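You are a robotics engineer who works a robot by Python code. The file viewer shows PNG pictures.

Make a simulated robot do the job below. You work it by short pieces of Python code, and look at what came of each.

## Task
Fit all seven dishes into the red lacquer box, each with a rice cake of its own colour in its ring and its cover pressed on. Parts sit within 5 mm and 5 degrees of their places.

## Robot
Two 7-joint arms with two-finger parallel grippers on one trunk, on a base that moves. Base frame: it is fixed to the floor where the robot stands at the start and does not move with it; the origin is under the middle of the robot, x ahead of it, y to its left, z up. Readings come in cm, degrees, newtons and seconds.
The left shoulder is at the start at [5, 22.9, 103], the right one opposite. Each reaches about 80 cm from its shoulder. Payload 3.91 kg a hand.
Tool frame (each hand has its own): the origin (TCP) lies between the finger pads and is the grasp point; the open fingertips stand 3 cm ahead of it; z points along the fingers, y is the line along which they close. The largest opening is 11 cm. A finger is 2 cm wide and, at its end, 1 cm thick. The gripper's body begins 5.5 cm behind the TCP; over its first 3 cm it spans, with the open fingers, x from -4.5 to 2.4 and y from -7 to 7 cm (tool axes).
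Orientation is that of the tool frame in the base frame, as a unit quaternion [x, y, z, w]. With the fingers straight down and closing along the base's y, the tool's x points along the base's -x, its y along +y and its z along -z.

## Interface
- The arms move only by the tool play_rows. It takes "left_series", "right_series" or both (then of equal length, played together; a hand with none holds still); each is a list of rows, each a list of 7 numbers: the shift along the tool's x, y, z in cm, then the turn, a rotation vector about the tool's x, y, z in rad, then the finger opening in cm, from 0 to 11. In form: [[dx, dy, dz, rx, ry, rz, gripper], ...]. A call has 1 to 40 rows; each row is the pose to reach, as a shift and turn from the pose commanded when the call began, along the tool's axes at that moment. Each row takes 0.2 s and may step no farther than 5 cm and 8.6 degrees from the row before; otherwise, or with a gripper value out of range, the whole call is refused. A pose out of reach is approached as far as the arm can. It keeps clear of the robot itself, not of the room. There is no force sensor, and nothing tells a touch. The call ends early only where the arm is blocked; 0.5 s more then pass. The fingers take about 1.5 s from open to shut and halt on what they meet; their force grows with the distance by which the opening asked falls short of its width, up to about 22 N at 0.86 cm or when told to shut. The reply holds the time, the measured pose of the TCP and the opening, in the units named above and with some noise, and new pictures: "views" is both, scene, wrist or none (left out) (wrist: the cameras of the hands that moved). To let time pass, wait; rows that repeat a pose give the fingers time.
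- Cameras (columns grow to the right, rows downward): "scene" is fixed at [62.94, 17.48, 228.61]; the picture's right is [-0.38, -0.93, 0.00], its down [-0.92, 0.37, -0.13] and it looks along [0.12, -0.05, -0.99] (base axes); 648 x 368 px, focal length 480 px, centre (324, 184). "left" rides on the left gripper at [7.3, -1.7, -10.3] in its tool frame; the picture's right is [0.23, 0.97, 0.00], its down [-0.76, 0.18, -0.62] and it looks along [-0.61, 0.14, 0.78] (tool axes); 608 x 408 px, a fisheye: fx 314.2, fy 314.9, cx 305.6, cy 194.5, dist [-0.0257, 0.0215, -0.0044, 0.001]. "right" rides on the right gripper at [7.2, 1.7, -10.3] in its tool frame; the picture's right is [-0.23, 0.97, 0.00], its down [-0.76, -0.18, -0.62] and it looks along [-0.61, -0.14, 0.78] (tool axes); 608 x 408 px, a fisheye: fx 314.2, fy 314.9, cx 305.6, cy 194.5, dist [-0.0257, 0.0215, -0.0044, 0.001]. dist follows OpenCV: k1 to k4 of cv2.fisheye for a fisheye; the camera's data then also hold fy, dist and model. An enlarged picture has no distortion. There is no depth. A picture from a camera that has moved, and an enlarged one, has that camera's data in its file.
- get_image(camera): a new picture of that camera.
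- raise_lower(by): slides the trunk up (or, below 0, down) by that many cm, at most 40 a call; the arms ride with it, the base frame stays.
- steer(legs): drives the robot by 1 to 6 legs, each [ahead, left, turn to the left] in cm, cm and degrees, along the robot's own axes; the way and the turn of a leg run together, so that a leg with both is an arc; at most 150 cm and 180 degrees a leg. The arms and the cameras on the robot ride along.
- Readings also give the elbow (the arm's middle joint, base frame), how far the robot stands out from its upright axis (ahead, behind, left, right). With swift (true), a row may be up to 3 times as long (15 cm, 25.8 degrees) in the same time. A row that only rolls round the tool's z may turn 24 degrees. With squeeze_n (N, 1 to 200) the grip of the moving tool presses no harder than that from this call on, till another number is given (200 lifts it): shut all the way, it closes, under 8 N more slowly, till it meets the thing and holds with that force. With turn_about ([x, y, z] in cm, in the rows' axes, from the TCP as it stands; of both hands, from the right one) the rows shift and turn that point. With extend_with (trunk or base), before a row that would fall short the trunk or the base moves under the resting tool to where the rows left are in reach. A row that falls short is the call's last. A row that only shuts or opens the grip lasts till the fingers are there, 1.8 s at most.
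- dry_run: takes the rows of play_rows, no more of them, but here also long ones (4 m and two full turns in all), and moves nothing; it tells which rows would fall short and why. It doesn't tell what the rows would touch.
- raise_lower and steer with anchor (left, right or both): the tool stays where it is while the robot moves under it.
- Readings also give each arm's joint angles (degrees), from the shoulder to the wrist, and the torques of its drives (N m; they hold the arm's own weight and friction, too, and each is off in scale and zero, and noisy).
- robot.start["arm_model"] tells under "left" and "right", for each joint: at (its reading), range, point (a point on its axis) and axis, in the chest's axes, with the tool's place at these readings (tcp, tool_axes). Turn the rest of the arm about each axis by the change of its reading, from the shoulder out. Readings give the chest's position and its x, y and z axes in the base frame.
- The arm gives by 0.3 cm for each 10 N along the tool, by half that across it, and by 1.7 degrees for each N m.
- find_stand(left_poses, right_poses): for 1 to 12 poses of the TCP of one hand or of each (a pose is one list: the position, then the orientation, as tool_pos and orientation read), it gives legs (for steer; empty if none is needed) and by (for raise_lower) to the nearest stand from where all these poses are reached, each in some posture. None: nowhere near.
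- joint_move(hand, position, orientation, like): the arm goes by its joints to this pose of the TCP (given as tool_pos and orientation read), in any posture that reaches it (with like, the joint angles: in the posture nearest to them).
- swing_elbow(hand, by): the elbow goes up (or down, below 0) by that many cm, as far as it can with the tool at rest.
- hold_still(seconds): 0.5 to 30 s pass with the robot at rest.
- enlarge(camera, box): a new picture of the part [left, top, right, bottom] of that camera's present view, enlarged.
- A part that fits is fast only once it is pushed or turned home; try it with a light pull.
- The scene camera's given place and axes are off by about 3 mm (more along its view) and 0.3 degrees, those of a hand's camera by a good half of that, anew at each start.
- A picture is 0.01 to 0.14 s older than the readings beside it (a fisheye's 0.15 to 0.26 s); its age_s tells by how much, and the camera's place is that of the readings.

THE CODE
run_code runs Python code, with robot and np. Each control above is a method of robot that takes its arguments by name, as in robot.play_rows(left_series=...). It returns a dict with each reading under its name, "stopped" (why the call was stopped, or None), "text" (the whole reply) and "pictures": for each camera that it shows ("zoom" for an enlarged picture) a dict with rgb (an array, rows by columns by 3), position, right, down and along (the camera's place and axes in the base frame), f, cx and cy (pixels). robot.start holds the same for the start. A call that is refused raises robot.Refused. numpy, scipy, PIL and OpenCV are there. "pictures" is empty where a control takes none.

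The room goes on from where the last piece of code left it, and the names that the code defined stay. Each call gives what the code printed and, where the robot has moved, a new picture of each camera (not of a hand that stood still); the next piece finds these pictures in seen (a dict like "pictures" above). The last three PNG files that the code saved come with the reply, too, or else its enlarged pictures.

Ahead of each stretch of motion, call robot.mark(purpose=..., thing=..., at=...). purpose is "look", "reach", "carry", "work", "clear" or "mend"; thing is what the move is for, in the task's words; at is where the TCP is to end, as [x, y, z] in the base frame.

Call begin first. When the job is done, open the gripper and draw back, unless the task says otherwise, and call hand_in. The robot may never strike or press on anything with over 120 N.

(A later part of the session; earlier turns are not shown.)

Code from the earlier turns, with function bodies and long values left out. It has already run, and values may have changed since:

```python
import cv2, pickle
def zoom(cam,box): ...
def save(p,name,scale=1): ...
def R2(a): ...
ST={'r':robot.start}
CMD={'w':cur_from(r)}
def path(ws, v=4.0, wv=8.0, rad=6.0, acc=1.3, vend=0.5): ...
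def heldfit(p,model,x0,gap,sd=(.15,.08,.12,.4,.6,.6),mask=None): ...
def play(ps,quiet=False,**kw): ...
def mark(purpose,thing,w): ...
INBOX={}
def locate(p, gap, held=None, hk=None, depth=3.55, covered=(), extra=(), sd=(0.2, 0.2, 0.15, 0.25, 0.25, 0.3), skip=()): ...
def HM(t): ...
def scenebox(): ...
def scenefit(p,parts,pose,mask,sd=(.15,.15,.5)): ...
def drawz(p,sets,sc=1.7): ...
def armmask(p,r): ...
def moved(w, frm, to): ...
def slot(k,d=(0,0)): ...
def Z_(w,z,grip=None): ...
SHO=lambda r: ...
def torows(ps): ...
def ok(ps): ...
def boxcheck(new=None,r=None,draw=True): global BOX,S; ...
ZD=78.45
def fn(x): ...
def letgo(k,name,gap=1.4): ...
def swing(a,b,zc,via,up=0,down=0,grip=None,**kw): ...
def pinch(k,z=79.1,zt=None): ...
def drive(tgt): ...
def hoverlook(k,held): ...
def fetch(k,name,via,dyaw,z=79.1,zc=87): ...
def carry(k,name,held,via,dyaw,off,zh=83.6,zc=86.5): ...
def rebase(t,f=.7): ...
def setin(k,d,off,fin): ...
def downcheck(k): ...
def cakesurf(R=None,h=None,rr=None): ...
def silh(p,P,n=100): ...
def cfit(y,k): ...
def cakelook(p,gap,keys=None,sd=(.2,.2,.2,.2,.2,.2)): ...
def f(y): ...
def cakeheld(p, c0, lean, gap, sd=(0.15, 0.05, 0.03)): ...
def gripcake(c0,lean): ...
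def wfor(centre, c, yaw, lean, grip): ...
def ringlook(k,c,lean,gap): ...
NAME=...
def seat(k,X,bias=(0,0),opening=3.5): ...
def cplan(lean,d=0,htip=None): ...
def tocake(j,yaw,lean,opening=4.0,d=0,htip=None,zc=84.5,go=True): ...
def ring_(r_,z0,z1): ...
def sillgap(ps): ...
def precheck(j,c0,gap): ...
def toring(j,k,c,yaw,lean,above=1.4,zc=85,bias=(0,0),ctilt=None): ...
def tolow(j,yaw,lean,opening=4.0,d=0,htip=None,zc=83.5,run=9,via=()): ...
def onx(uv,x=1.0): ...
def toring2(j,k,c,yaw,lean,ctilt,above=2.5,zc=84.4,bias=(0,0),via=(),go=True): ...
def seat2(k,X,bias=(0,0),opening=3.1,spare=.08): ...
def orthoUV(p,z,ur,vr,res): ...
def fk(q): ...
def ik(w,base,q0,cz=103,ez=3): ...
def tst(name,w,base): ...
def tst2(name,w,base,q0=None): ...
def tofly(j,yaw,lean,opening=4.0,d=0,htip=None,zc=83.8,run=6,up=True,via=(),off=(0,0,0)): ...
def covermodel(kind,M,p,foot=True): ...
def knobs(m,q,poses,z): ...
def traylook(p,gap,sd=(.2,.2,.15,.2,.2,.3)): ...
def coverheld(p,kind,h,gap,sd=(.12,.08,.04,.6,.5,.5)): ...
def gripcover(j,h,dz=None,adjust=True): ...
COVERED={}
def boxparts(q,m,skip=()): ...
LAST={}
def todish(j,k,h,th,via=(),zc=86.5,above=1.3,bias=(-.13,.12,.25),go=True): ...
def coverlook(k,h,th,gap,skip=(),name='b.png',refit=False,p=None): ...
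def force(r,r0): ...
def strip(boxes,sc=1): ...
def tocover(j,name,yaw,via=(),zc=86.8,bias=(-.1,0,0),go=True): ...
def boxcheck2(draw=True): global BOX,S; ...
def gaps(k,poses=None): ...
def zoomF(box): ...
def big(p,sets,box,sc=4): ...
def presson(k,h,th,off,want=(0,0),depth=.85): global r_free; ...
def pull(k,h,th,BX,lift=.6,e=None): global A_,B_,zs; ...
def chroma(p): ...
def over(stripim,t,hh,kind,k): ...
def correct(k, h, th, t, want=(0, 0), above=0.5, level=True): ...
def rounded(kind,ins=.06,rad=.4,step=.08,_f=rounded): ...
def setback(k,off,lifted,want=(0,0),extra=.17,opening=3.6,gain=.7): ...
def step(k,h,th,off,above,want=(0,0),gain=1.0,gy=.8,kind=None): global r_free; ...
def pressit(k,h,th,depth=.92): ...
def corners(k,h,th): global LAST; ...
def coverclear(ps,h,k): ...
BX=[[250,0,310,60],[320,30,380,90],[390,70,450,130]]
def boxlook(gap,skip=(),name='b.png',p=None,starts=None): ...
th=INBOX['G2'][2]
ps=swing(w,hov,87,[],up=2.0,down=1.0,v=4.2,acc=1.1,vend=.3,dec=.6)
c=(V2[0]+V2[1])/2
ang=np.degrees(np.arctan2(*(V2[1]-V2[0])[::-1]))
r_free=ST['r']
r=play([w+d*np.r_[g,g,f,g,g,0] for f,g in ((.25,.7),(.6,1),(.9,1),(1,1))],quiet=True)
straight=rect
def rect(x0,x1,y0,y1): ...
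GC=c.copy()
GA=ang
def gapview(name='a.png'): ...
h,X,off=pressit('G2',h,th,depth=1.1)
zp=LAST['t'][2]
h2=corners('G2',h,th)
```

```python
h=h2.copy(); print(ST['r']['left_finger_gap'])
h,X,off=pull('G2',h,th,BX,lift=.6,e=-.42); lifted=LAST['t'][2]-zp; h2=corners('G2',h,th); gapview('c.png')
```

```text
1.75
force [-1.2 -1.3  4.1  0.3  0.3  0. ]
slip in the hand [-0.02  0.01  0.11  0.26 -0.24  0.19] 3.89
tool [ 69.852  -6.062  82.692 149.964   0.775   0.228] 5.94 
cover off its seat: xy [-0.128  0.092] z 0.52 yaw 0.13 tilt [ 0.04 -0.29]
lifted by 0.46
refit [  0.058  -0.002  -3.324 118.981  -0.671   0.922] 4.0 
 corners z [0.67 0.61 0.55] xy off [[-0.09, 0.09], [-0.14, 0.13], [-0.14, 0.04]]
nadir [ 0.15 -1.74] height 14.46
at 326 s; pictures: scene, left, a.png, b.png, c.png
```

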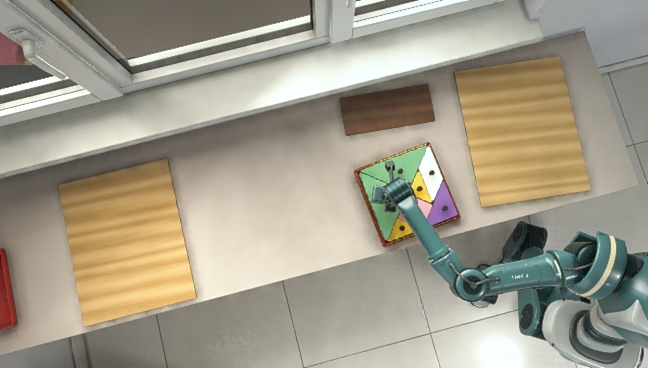

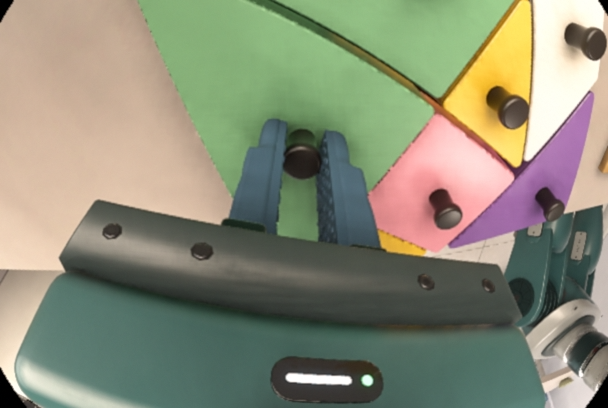

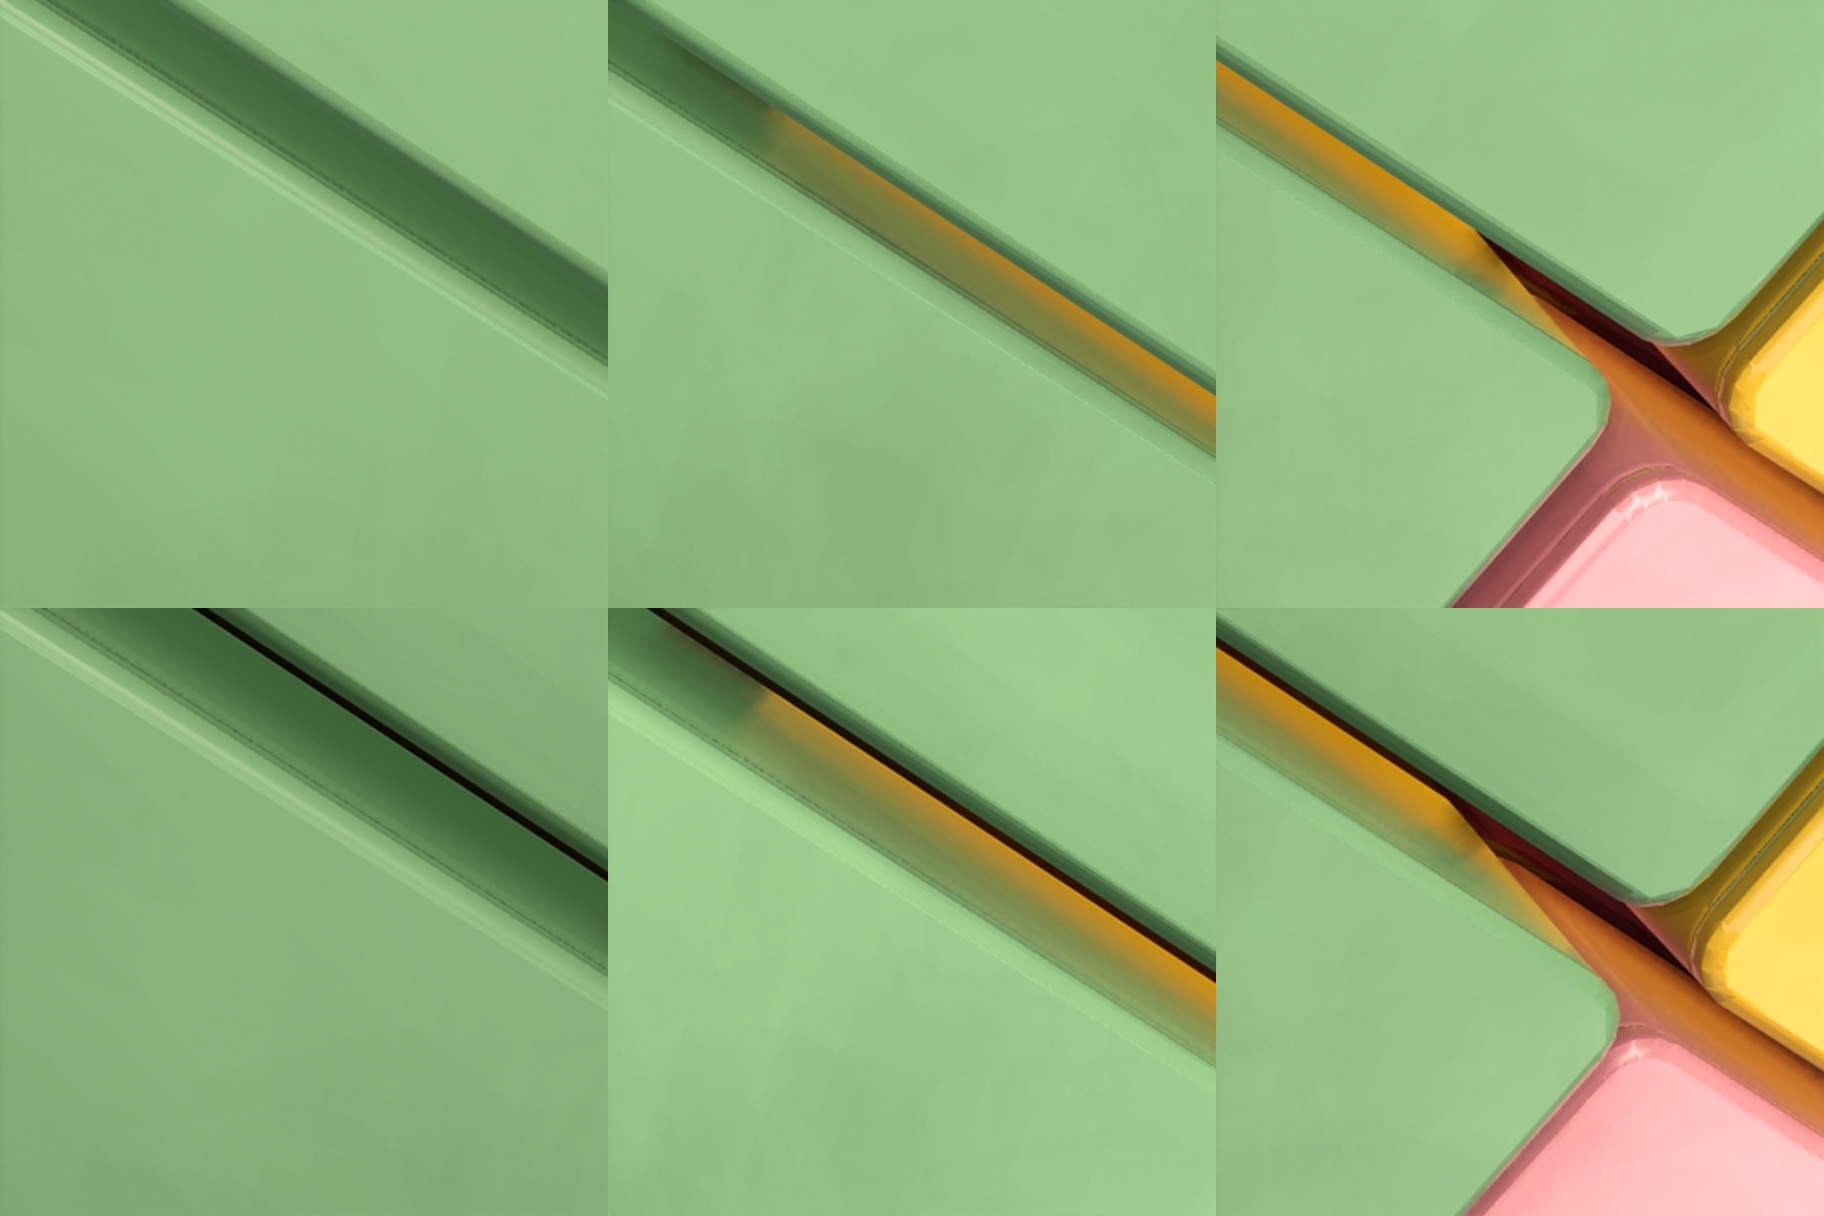

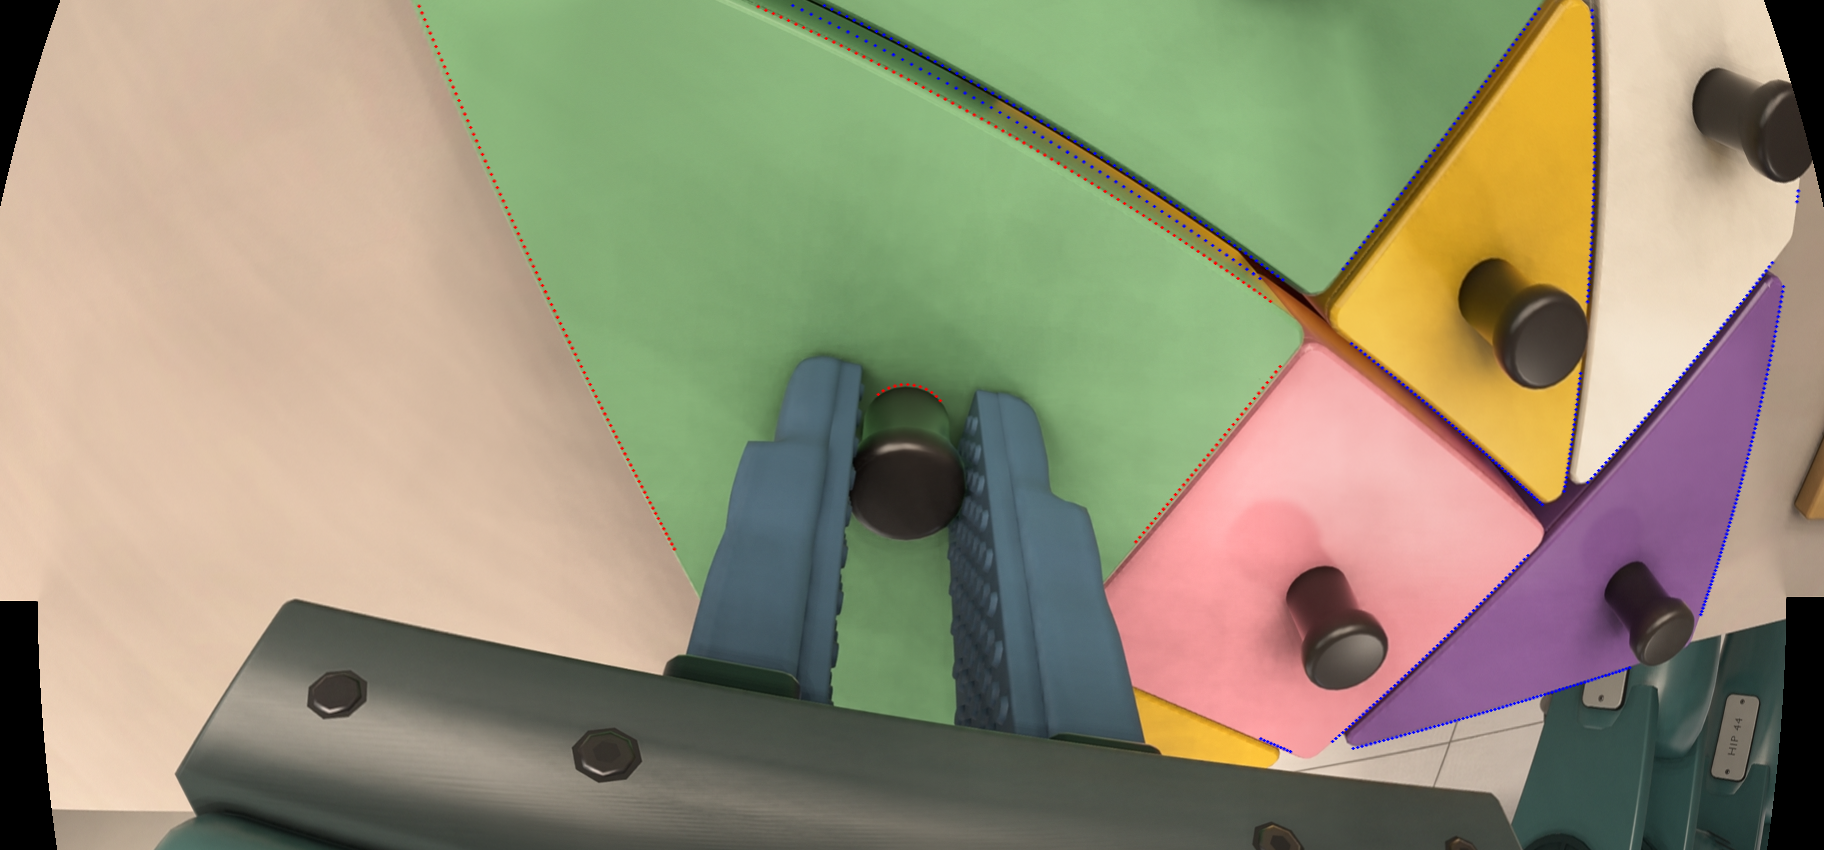

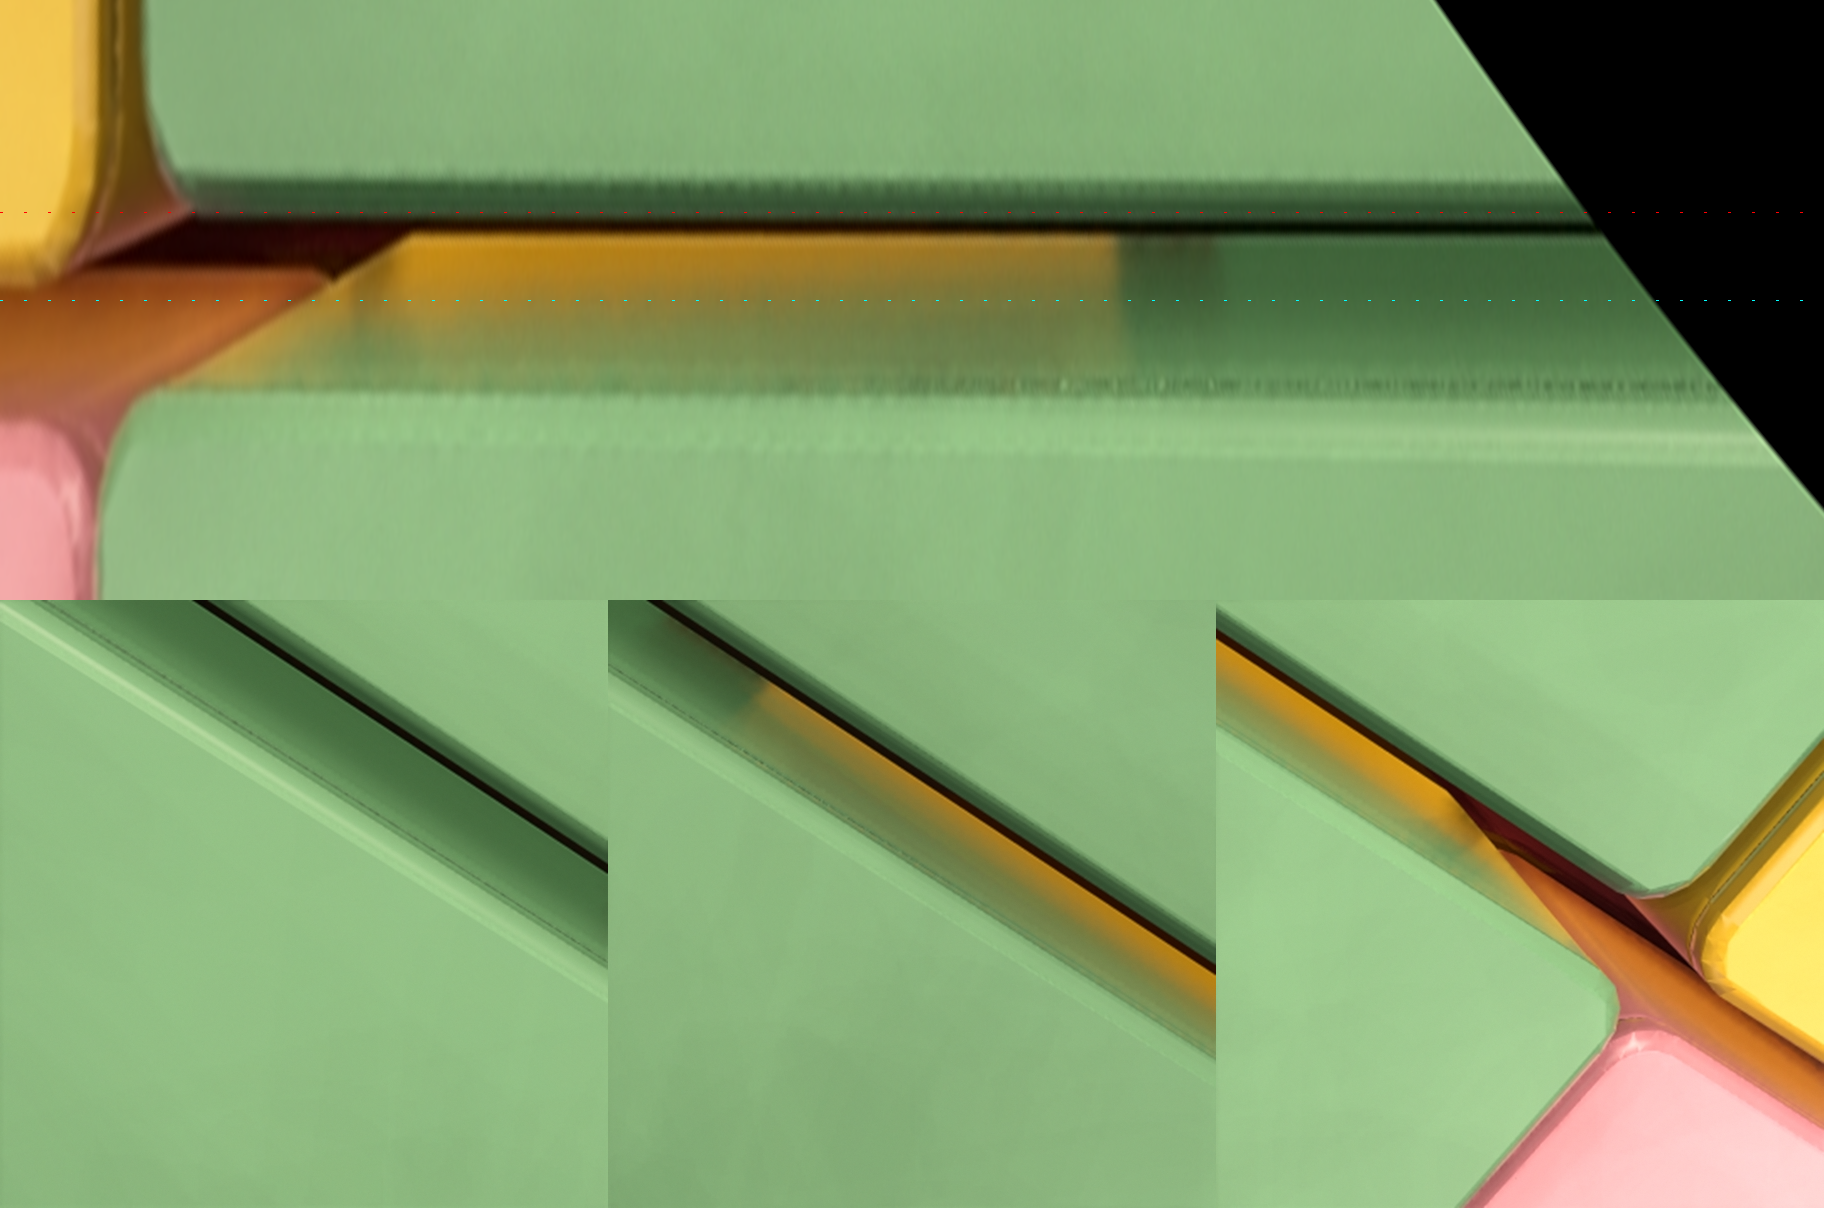

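```python
w=CMD['w'].copy(); w1=w.copy(); w1[:2]+=[0,-.08]; z=w[2]-.64
r=play([Z_(w1,w[2]-.25),Z_(w1,w[2]-.52),Z_(w1,z)],quiet=True,squeeze_n=6); print(force(r,r_free))
h,X,off=coverlook('G2',h2,th,r['left_finger_gap']); h3=corners('G2',h,th)
A_=strip(BX)
if off[2]<.2:
    mark('clear',NAME['G2']+' cover',Z_(w1,87)); r=play([Z_(w1,z+.05,3.6)]); COVERED['G2']=True
    save(np.vstack([A_,strip(BX)]),'a.png')
```

```text
[-1.6 -0.9  2.6  0.3  0.  -0. ]
slip in the hand [-0.03 -0.    0.06 -0.03  0.37 -0.09] 6.61
tool [ 69.705  -6.159  82.069 150.118   0.864   0.751] 5.71 
cover off its seat: xy [-0.286 -0.033] z -0.0 yaw 0.4 tilt [-0.91 -0.2 ]
refit [  0.045  -0.011  -3.282 118.902  -0.444   0.896] 5.9 
 corners z [ 0.11 -0.06  0.03] xy off [[-0.23, -0.03], [-0.29, 0.03], [-0.3, -0.09]]
t 327.6 stopped None tcp [69.86 -6.1  82.17] yaw/lean/roll [149.87   0.88   0.24] gap 3.62 
 q [92.5, 126.7, -92.1, 72.7, -91.8, 90.2, -40.4] elbow [41.03, -13.58, 101.94] base [16.05, -57.35, -43.7] uv [ 23.33 -54.79] chest z 102.44
 cmd [ 69.6   -6.13  82.56 149.99   1.38   3.6 ] err [ 0.26  0.03 -0.39]
at 328 s; pictures: scene, left, b.png, a.png
```

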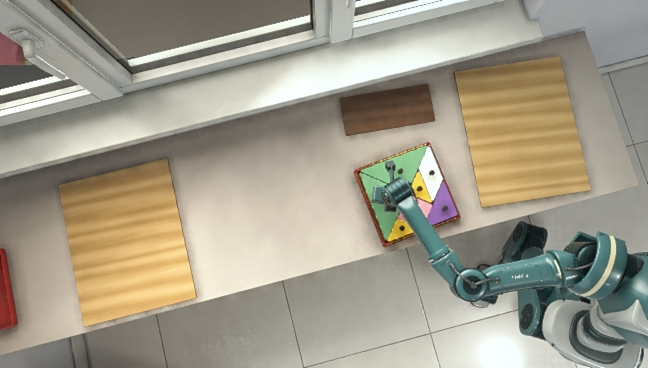

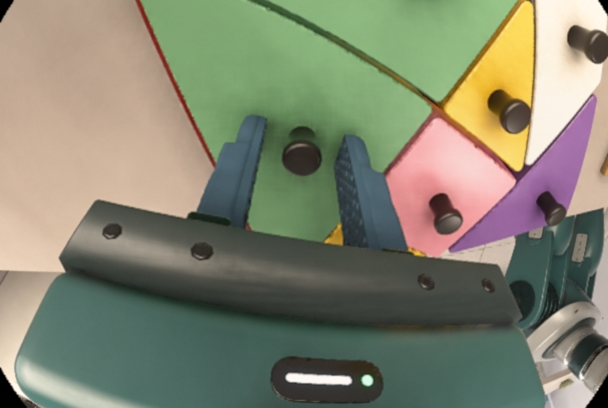

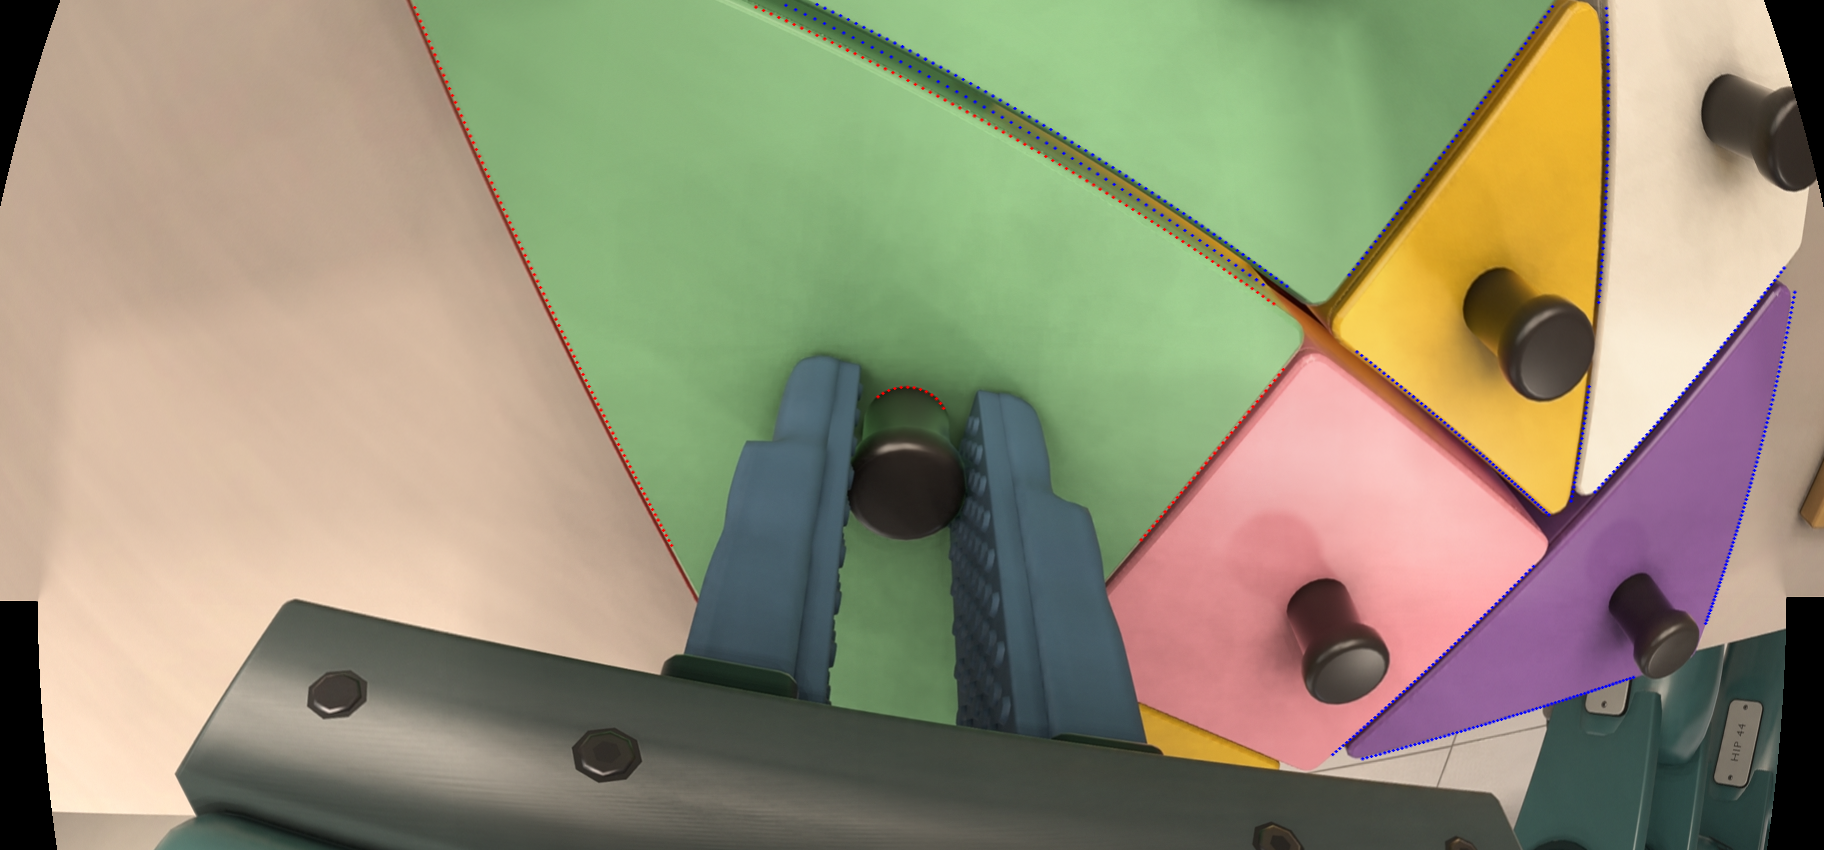

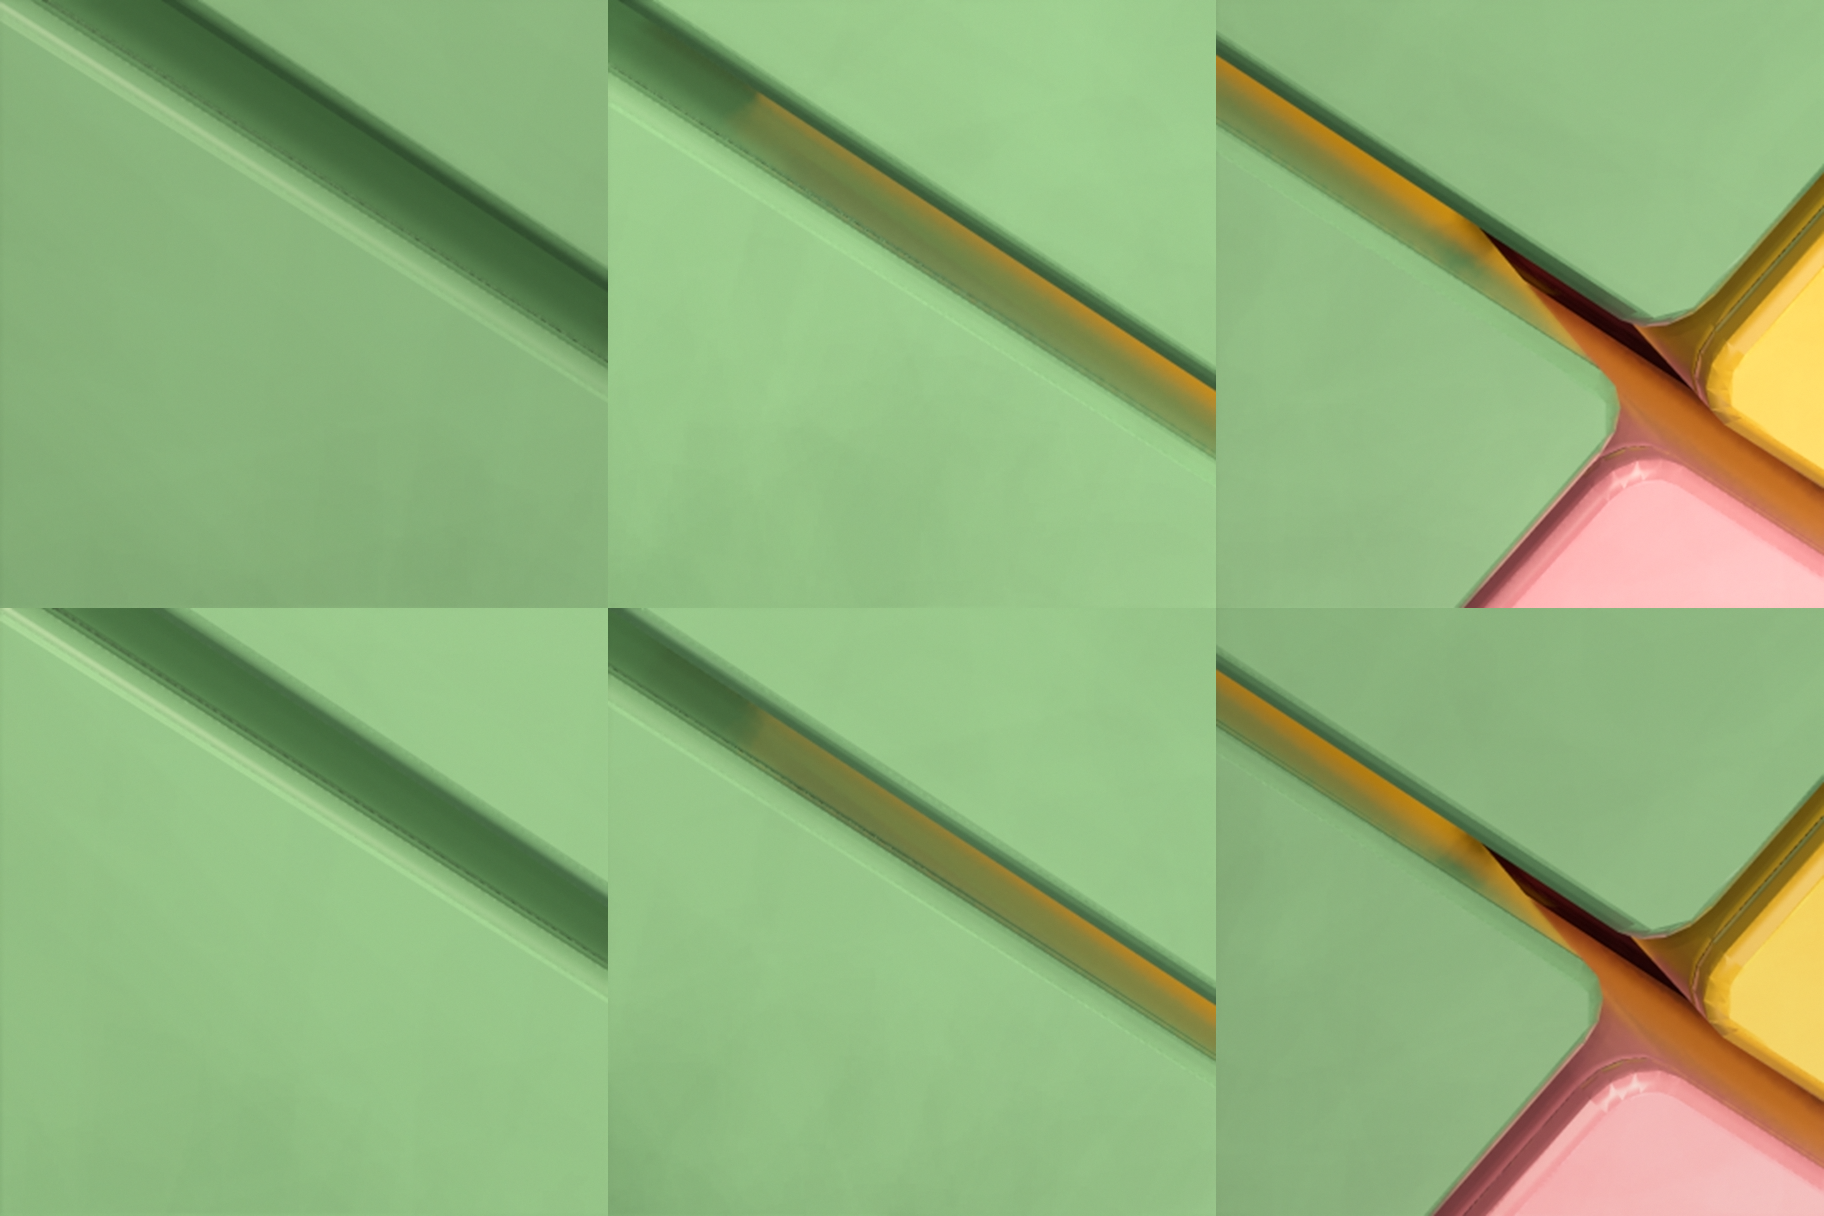

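```python
w=CMD['w'].copy(); end=np.array([48,-12,95,150,0,11.])
ps=path([w,Z_(w,88.5,4.5),end],rad=[3.5],v=4.0,acc=1.1,vend=.3,dec=.8); print(ps.round(1)); assert ok(ps)
mark('clear','green cover',end); r=play(ps)
INBOX['G2']=INBOX['G2']+[-.1,.03,0]
boxcheck2(); boxcheck2(draw=False)
for k in INBOX: print(k,gaps(k))
```

```text
Traceback (most recent call last):
  File "code173", line 2, in <module>
    ps=path([w,Z_(w,88.5,4.5),end],rad=[3.5],v=4.0,acc=1.1,vend=.3,dec=.8); print(ps.round(1)); assert ok(ps)
IndexError: list index out of range
at 328 s; pictures: none, as the robot has not moved
```

```python
w=CMD['w'].copy(); end=np.array([48,-12,95,150,0,11.])
ps=path([Z_(w,88.5,4.5),end],rad=[3.5],v=4.0,acc=1.1,vend=.3,dec=.8); print(ps.round(1)); assert ok(ps)
assert all(np.linalg.norm(p_[:2]-w[:2])<.3 for p_ in ps if p_[2]<85)
mark('clear','green cover',end); r=play(ps)
INBOX['G2']=INBOX['G2']+[-.1,.03,0]
boxcheck2(draw=False); boxcheck2()
for k in INBOX: print(k,gaps(k))
```

```text
[[ 69.6  -6.1  83.2 150.    1.4   3.7]
 [ 69.6  -6.1  84.8 150.    1.4   3.9]
 [ 69.1  -6.3  87.3 150.    1.4   4.5]
 [ 66.4  -7.   89.5 150.    1.2   5.5]
 [ 62.9  -7.9  90.5 150.    1.    6.5]
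 [ 59.5  -8.9  91.5 150.    0.7   7.5]
 [ 56.1  -9.8  92.6 150.    0.5   8.6]
 [ 53.1 -10.6  93.5 150.    0.3   9.5]
 [ 50.8 -11.2  94.2 150.    0.2  10.2]
 [ 49.2 -11.7  94.6 150.    0.1  10.6]
 [ 48.3 -11.9  94.9 150.    0.   10.9]
 [ 48.  -12.   95.  150.    0.   11. ]]
dry: left hand would fall short: row 7, 8, 9, 10, 11, 12 (row 7: joint 2, 6 at its end (1 is at the shoulder); short by 0.9 cm and 0.0 degrees; another posture of the arm reaches the last pose; with extend_with the robot looks for a place from which the rows are in reach)
Traceback (most recent call last):
  File "code174", line 2, in <module>
    ps=path([Z_(w,88.5,4.5),end],rad=[3.5],v=4.0,acc=1.1,vend=.3,dec=.8); print(ps.round(1)); assert ok(ps)
                                                                                                     ~~^^^^
AssertionError
at 328 s; pictures: scene
```

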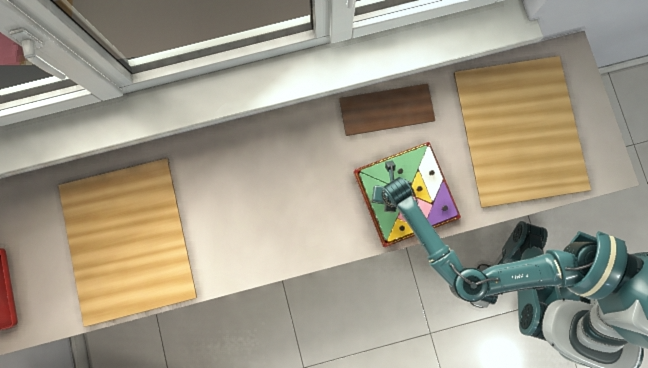

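```python
for e_ in ([52,-24,91],[53,-28,92],[54,-32,92],[55,-36,93]):
    end=np.r_[e_,140,0,11.]; ps=path([Z_(w,88.5,4.5),end],rad=[3.5],v=4.0,acc=1.1,vend=.3,dec=.8); print(e_,len(ps),ok(ps))
```

```text
dry: left hand would fall short: row 8, 9, 10, 11, 12 (row 8: joint 2, 6 at its end (1 is at the shoulder); short by 1.3 cm and 1.0 degrees; another posture of the arm reaches the last pose; with extend_with the robot looks for a place from which the rows are in reach)
[52, -24, 91] 12 False
[53, -28, 92] 13 True
[54, -32, 92] 14 True
[55, -36, 93] 14 True
at 328 s; pictures: scene
```

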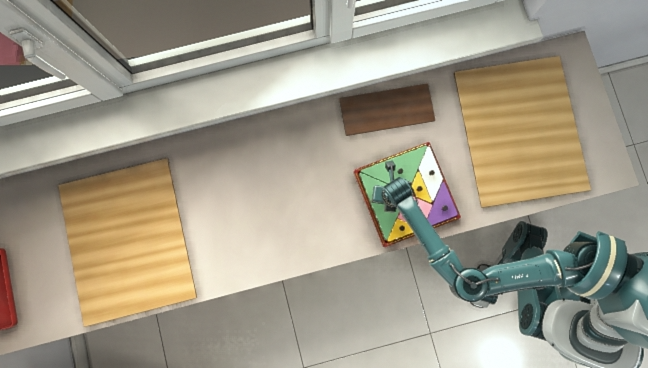

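```python
end=np.r_[54,-32,92,140,0,11.]; ps=path([Z_(w,88.5,4.5),end],rad=[3.5],v=4.0,acc=1.1,vend=.3,dec=.8)
assert ok(ps) and all(np.linalg.norm(p_[:2]-w[:2])<.3 for p_ in ps if p_[2]<85)
mark('clear','green cover',end); r=play(ps)
INBOX['G2']=INBOX['G2']+[-.1,.03,0]
boxcheck2(draw=False); boxcheck2()
for k in INBOX: print(k,gaps(k))
```

```text
t 330.9 stopped None tcp [ 54.26 -31.94  91.7 ] yaw/lean/roll [139.87  -0.37   0.35] gap 10.74 
 q [90.5, 143.0, -67.5, 140.8, -71.9, 104.1, 3.8] elbow [31.68, -13.01, 102.56] base [16.05, -57.35, -43.7] uv [ 23.33 -54.79] chest z 102.06
 cmd [ 54. -32.  92. 140.   0.  11.] err [ 0.26  0.06 -0.3 ]
box [ 69.584 -13.218  -1.256] 4.1 0.88
G2 [ 69.841  -6.188 268.863] moved [ 0.06 -0.11  0.14] off slot [0.1  0.   0.12] 6.6 1.0
Y2 [60.154 -6.866 -1.447] moved [-0.   -0.01  0.04] off slot [-0.05  0.14 -0.19] 7.0 1.0
G1 [ 76.752 -13.461 178.808] moved [ 0.   -0.01  0.  ] off slot [ 0.14 -0.09  0.06] 7.0 1.0
WH [ 72.581 -22.411  88.312] moved [-0.01  0.    0.02] off slot [ 0.2  -0.12 -0.43] 7.9 1.0
Y1 [ 69.403 -16.815  88.843] moved [-0.   -0.    0.04] off slot [-0.1  -0.09  0.1 ] 7.3 1.0
PK [ 63.383 -13.035  43.574] moved [-0.   -0.   -0.06] off slot [-0.2   0.05 -0.17] 7.4 1.0
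PU [ 60.858 -21.649 224.248] moved [ 0. -0. -0.] off slot [-0.05 -0.13  0.5 ] 6.6 1.0
box [ 69.584 -13.218  -1.257] 4.1 0.88
G2 [ 69.841  -6.189 268.863] moved [-0. -0. -0.] off slot [0.1  0.   0.12] 6.7 1.0
Y2 [60.154 -6.866 -1.448] moved [-0.  0. -0.] off slot [-0.05  0.14 -0.19] 7.0 1.0
G1 [ 76.752 -13.461 178.807] moved [ 0.  0. -0.] off slot [ 0.14 -0.09  0.06] 7.0 1.0
WH [ 72.581 -22.411  88.313] moved [ 0. -0.  0.] off slot [ 0.2  -0.12 -0.43] 7.9 1.0
Y1 [ 69.403 -16.815  88.85 ] moved [-0.   -0.    0.01] off slot [-0.1  -0.09  0.11] 7.3 1.0
PK [ 63.383 -13.035  43.573] moved [-0.  0. -0.] off slot [-0.2   0.05 -0.17] 7.4 1.0
PU [ 60.858 -21.649 224.247] moved [-0.  0. -0.] off slot [-0.05 -0.14  0.5 ] 6.6 1.0
G2 {'Y2': (0.09, 0.11), 'G1': (0.21, 0.21), 'PK': (0.28, 0.31)}
Y2 {'G2': (0.09, 0.11), 'PK': (0.09, 0.09)}
G1 {'G2': (0.21, 0.21), 'WH': (0.11, 0.15), 'Y1': (0.29, 0.29)}
WH {'G1': (0.12, 0.15), 'Y1': (0.09, 0.14), 'PU': (0.24, 0.3)}
Y1 {'G1': (0.29, 0.29), 'WH': (0.09, 0.14), 'PK': (0.27, 0.29)}
PK {'G2': (0.29, 0.31), 'Y2': (0.09, 0.09), 'Y1': (0.27, 0.29), 'PU': (0.14, 0.18)}
PU {'WH': (0.25, 0.32), 'PK': (0.13, 0.18)}
at 331 s; pictures: scene, left, a.png
```

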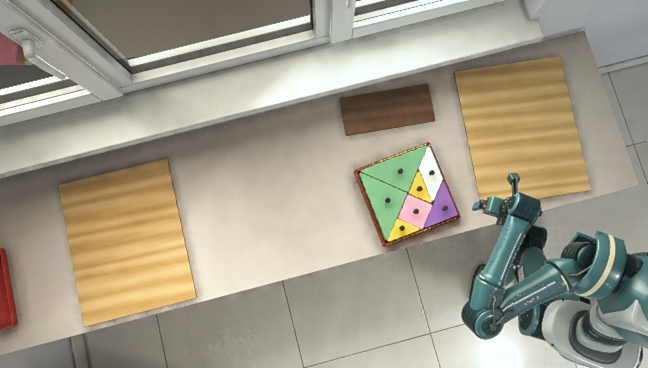

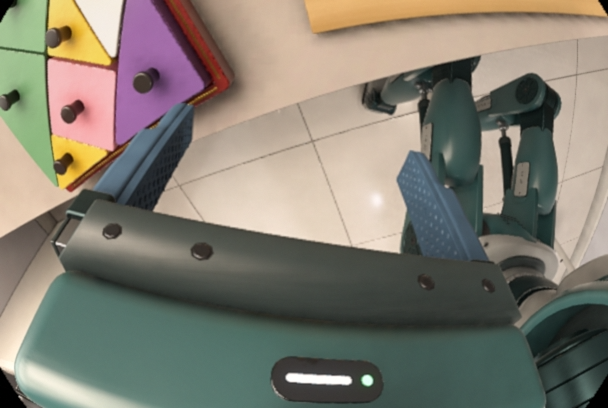

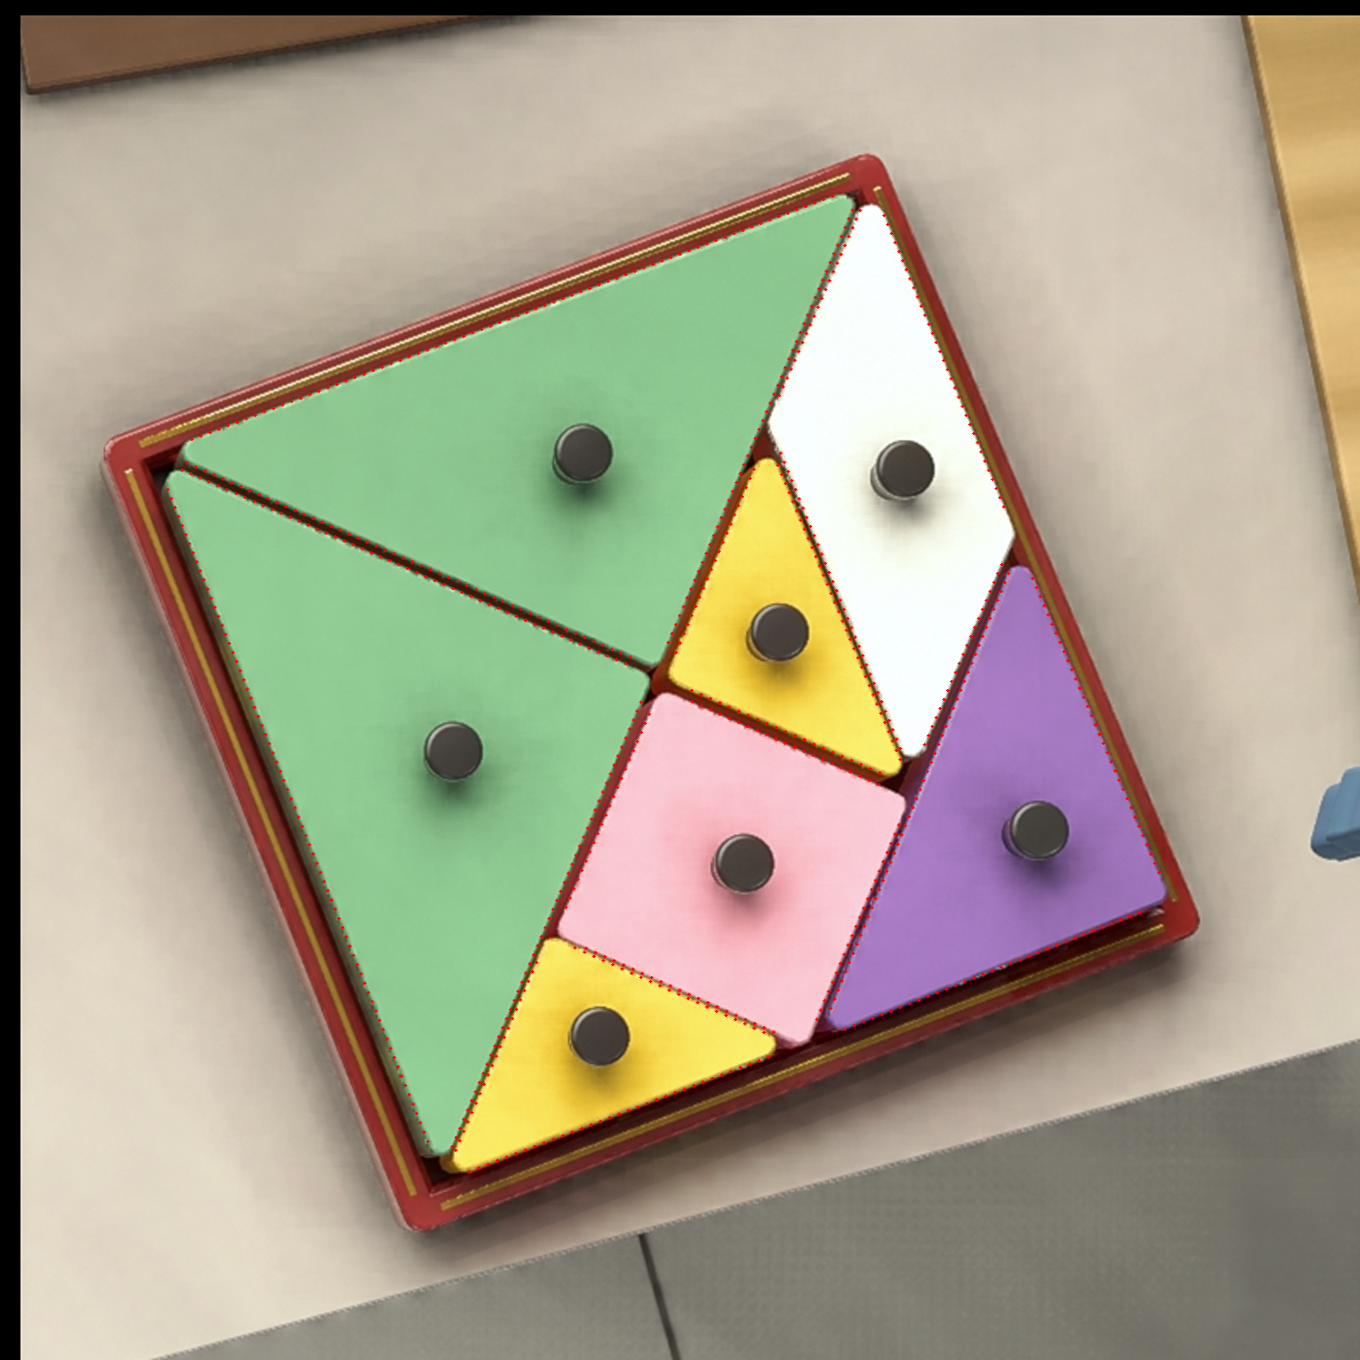

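```python
z1=zoom('left',[0,0,200,200])['rgb']; z2=zoom('left',[20,90,130,200])['rgb']; z3=zoom('left',[110,0,250,140])['rgb']
save(np.hstack([z1,z2,z3]),'a.png')
s0=robot.start['pictures']['scene']['rgb']; s1=robot.get_image(camera='scene')['pictures']['scene']['rgb']
save(cv2.resize(np.vstack([s0,s1]),None,fx=2,fy=2,interpolation=cv2.INTER_CUBIC),'b.png')
```

```text
at 331 s; pictures: a.png, b.png
```

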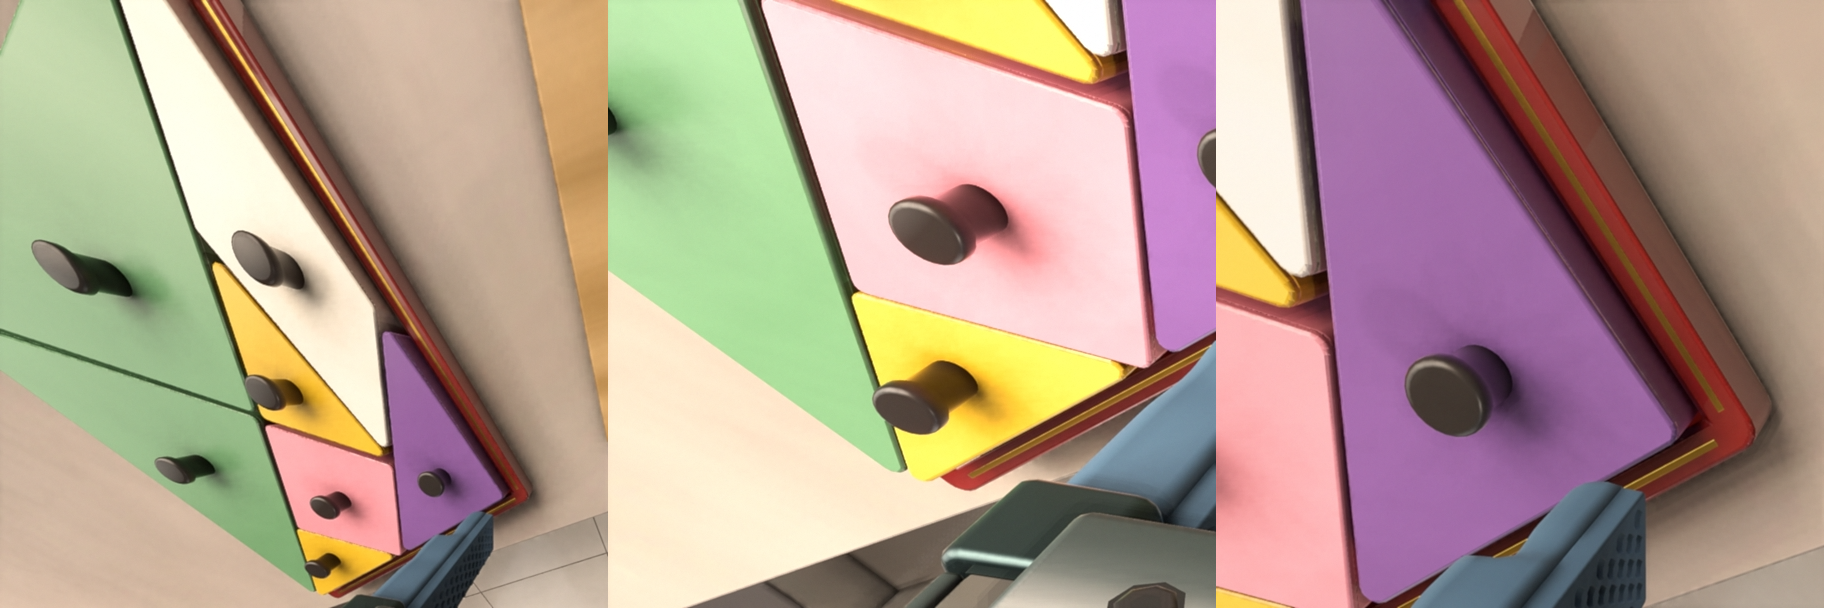

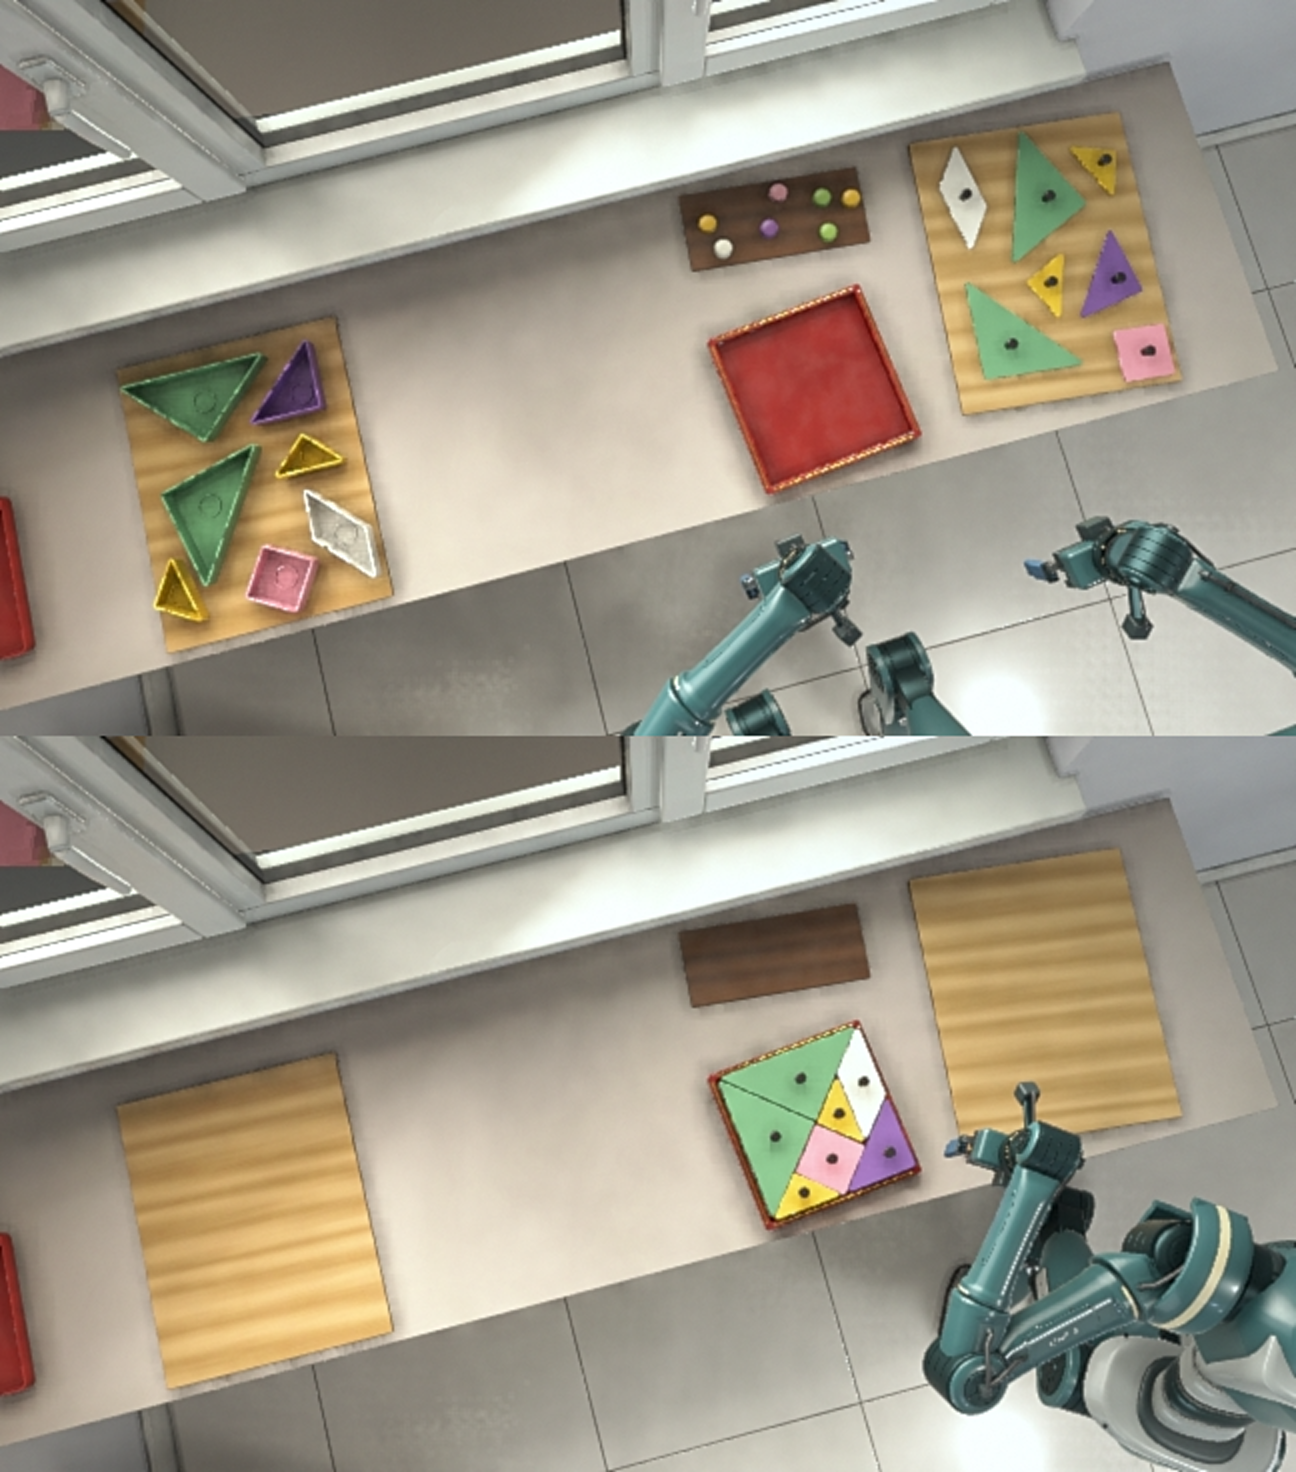

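Request:
hand_in()

```text
Handed in.
```

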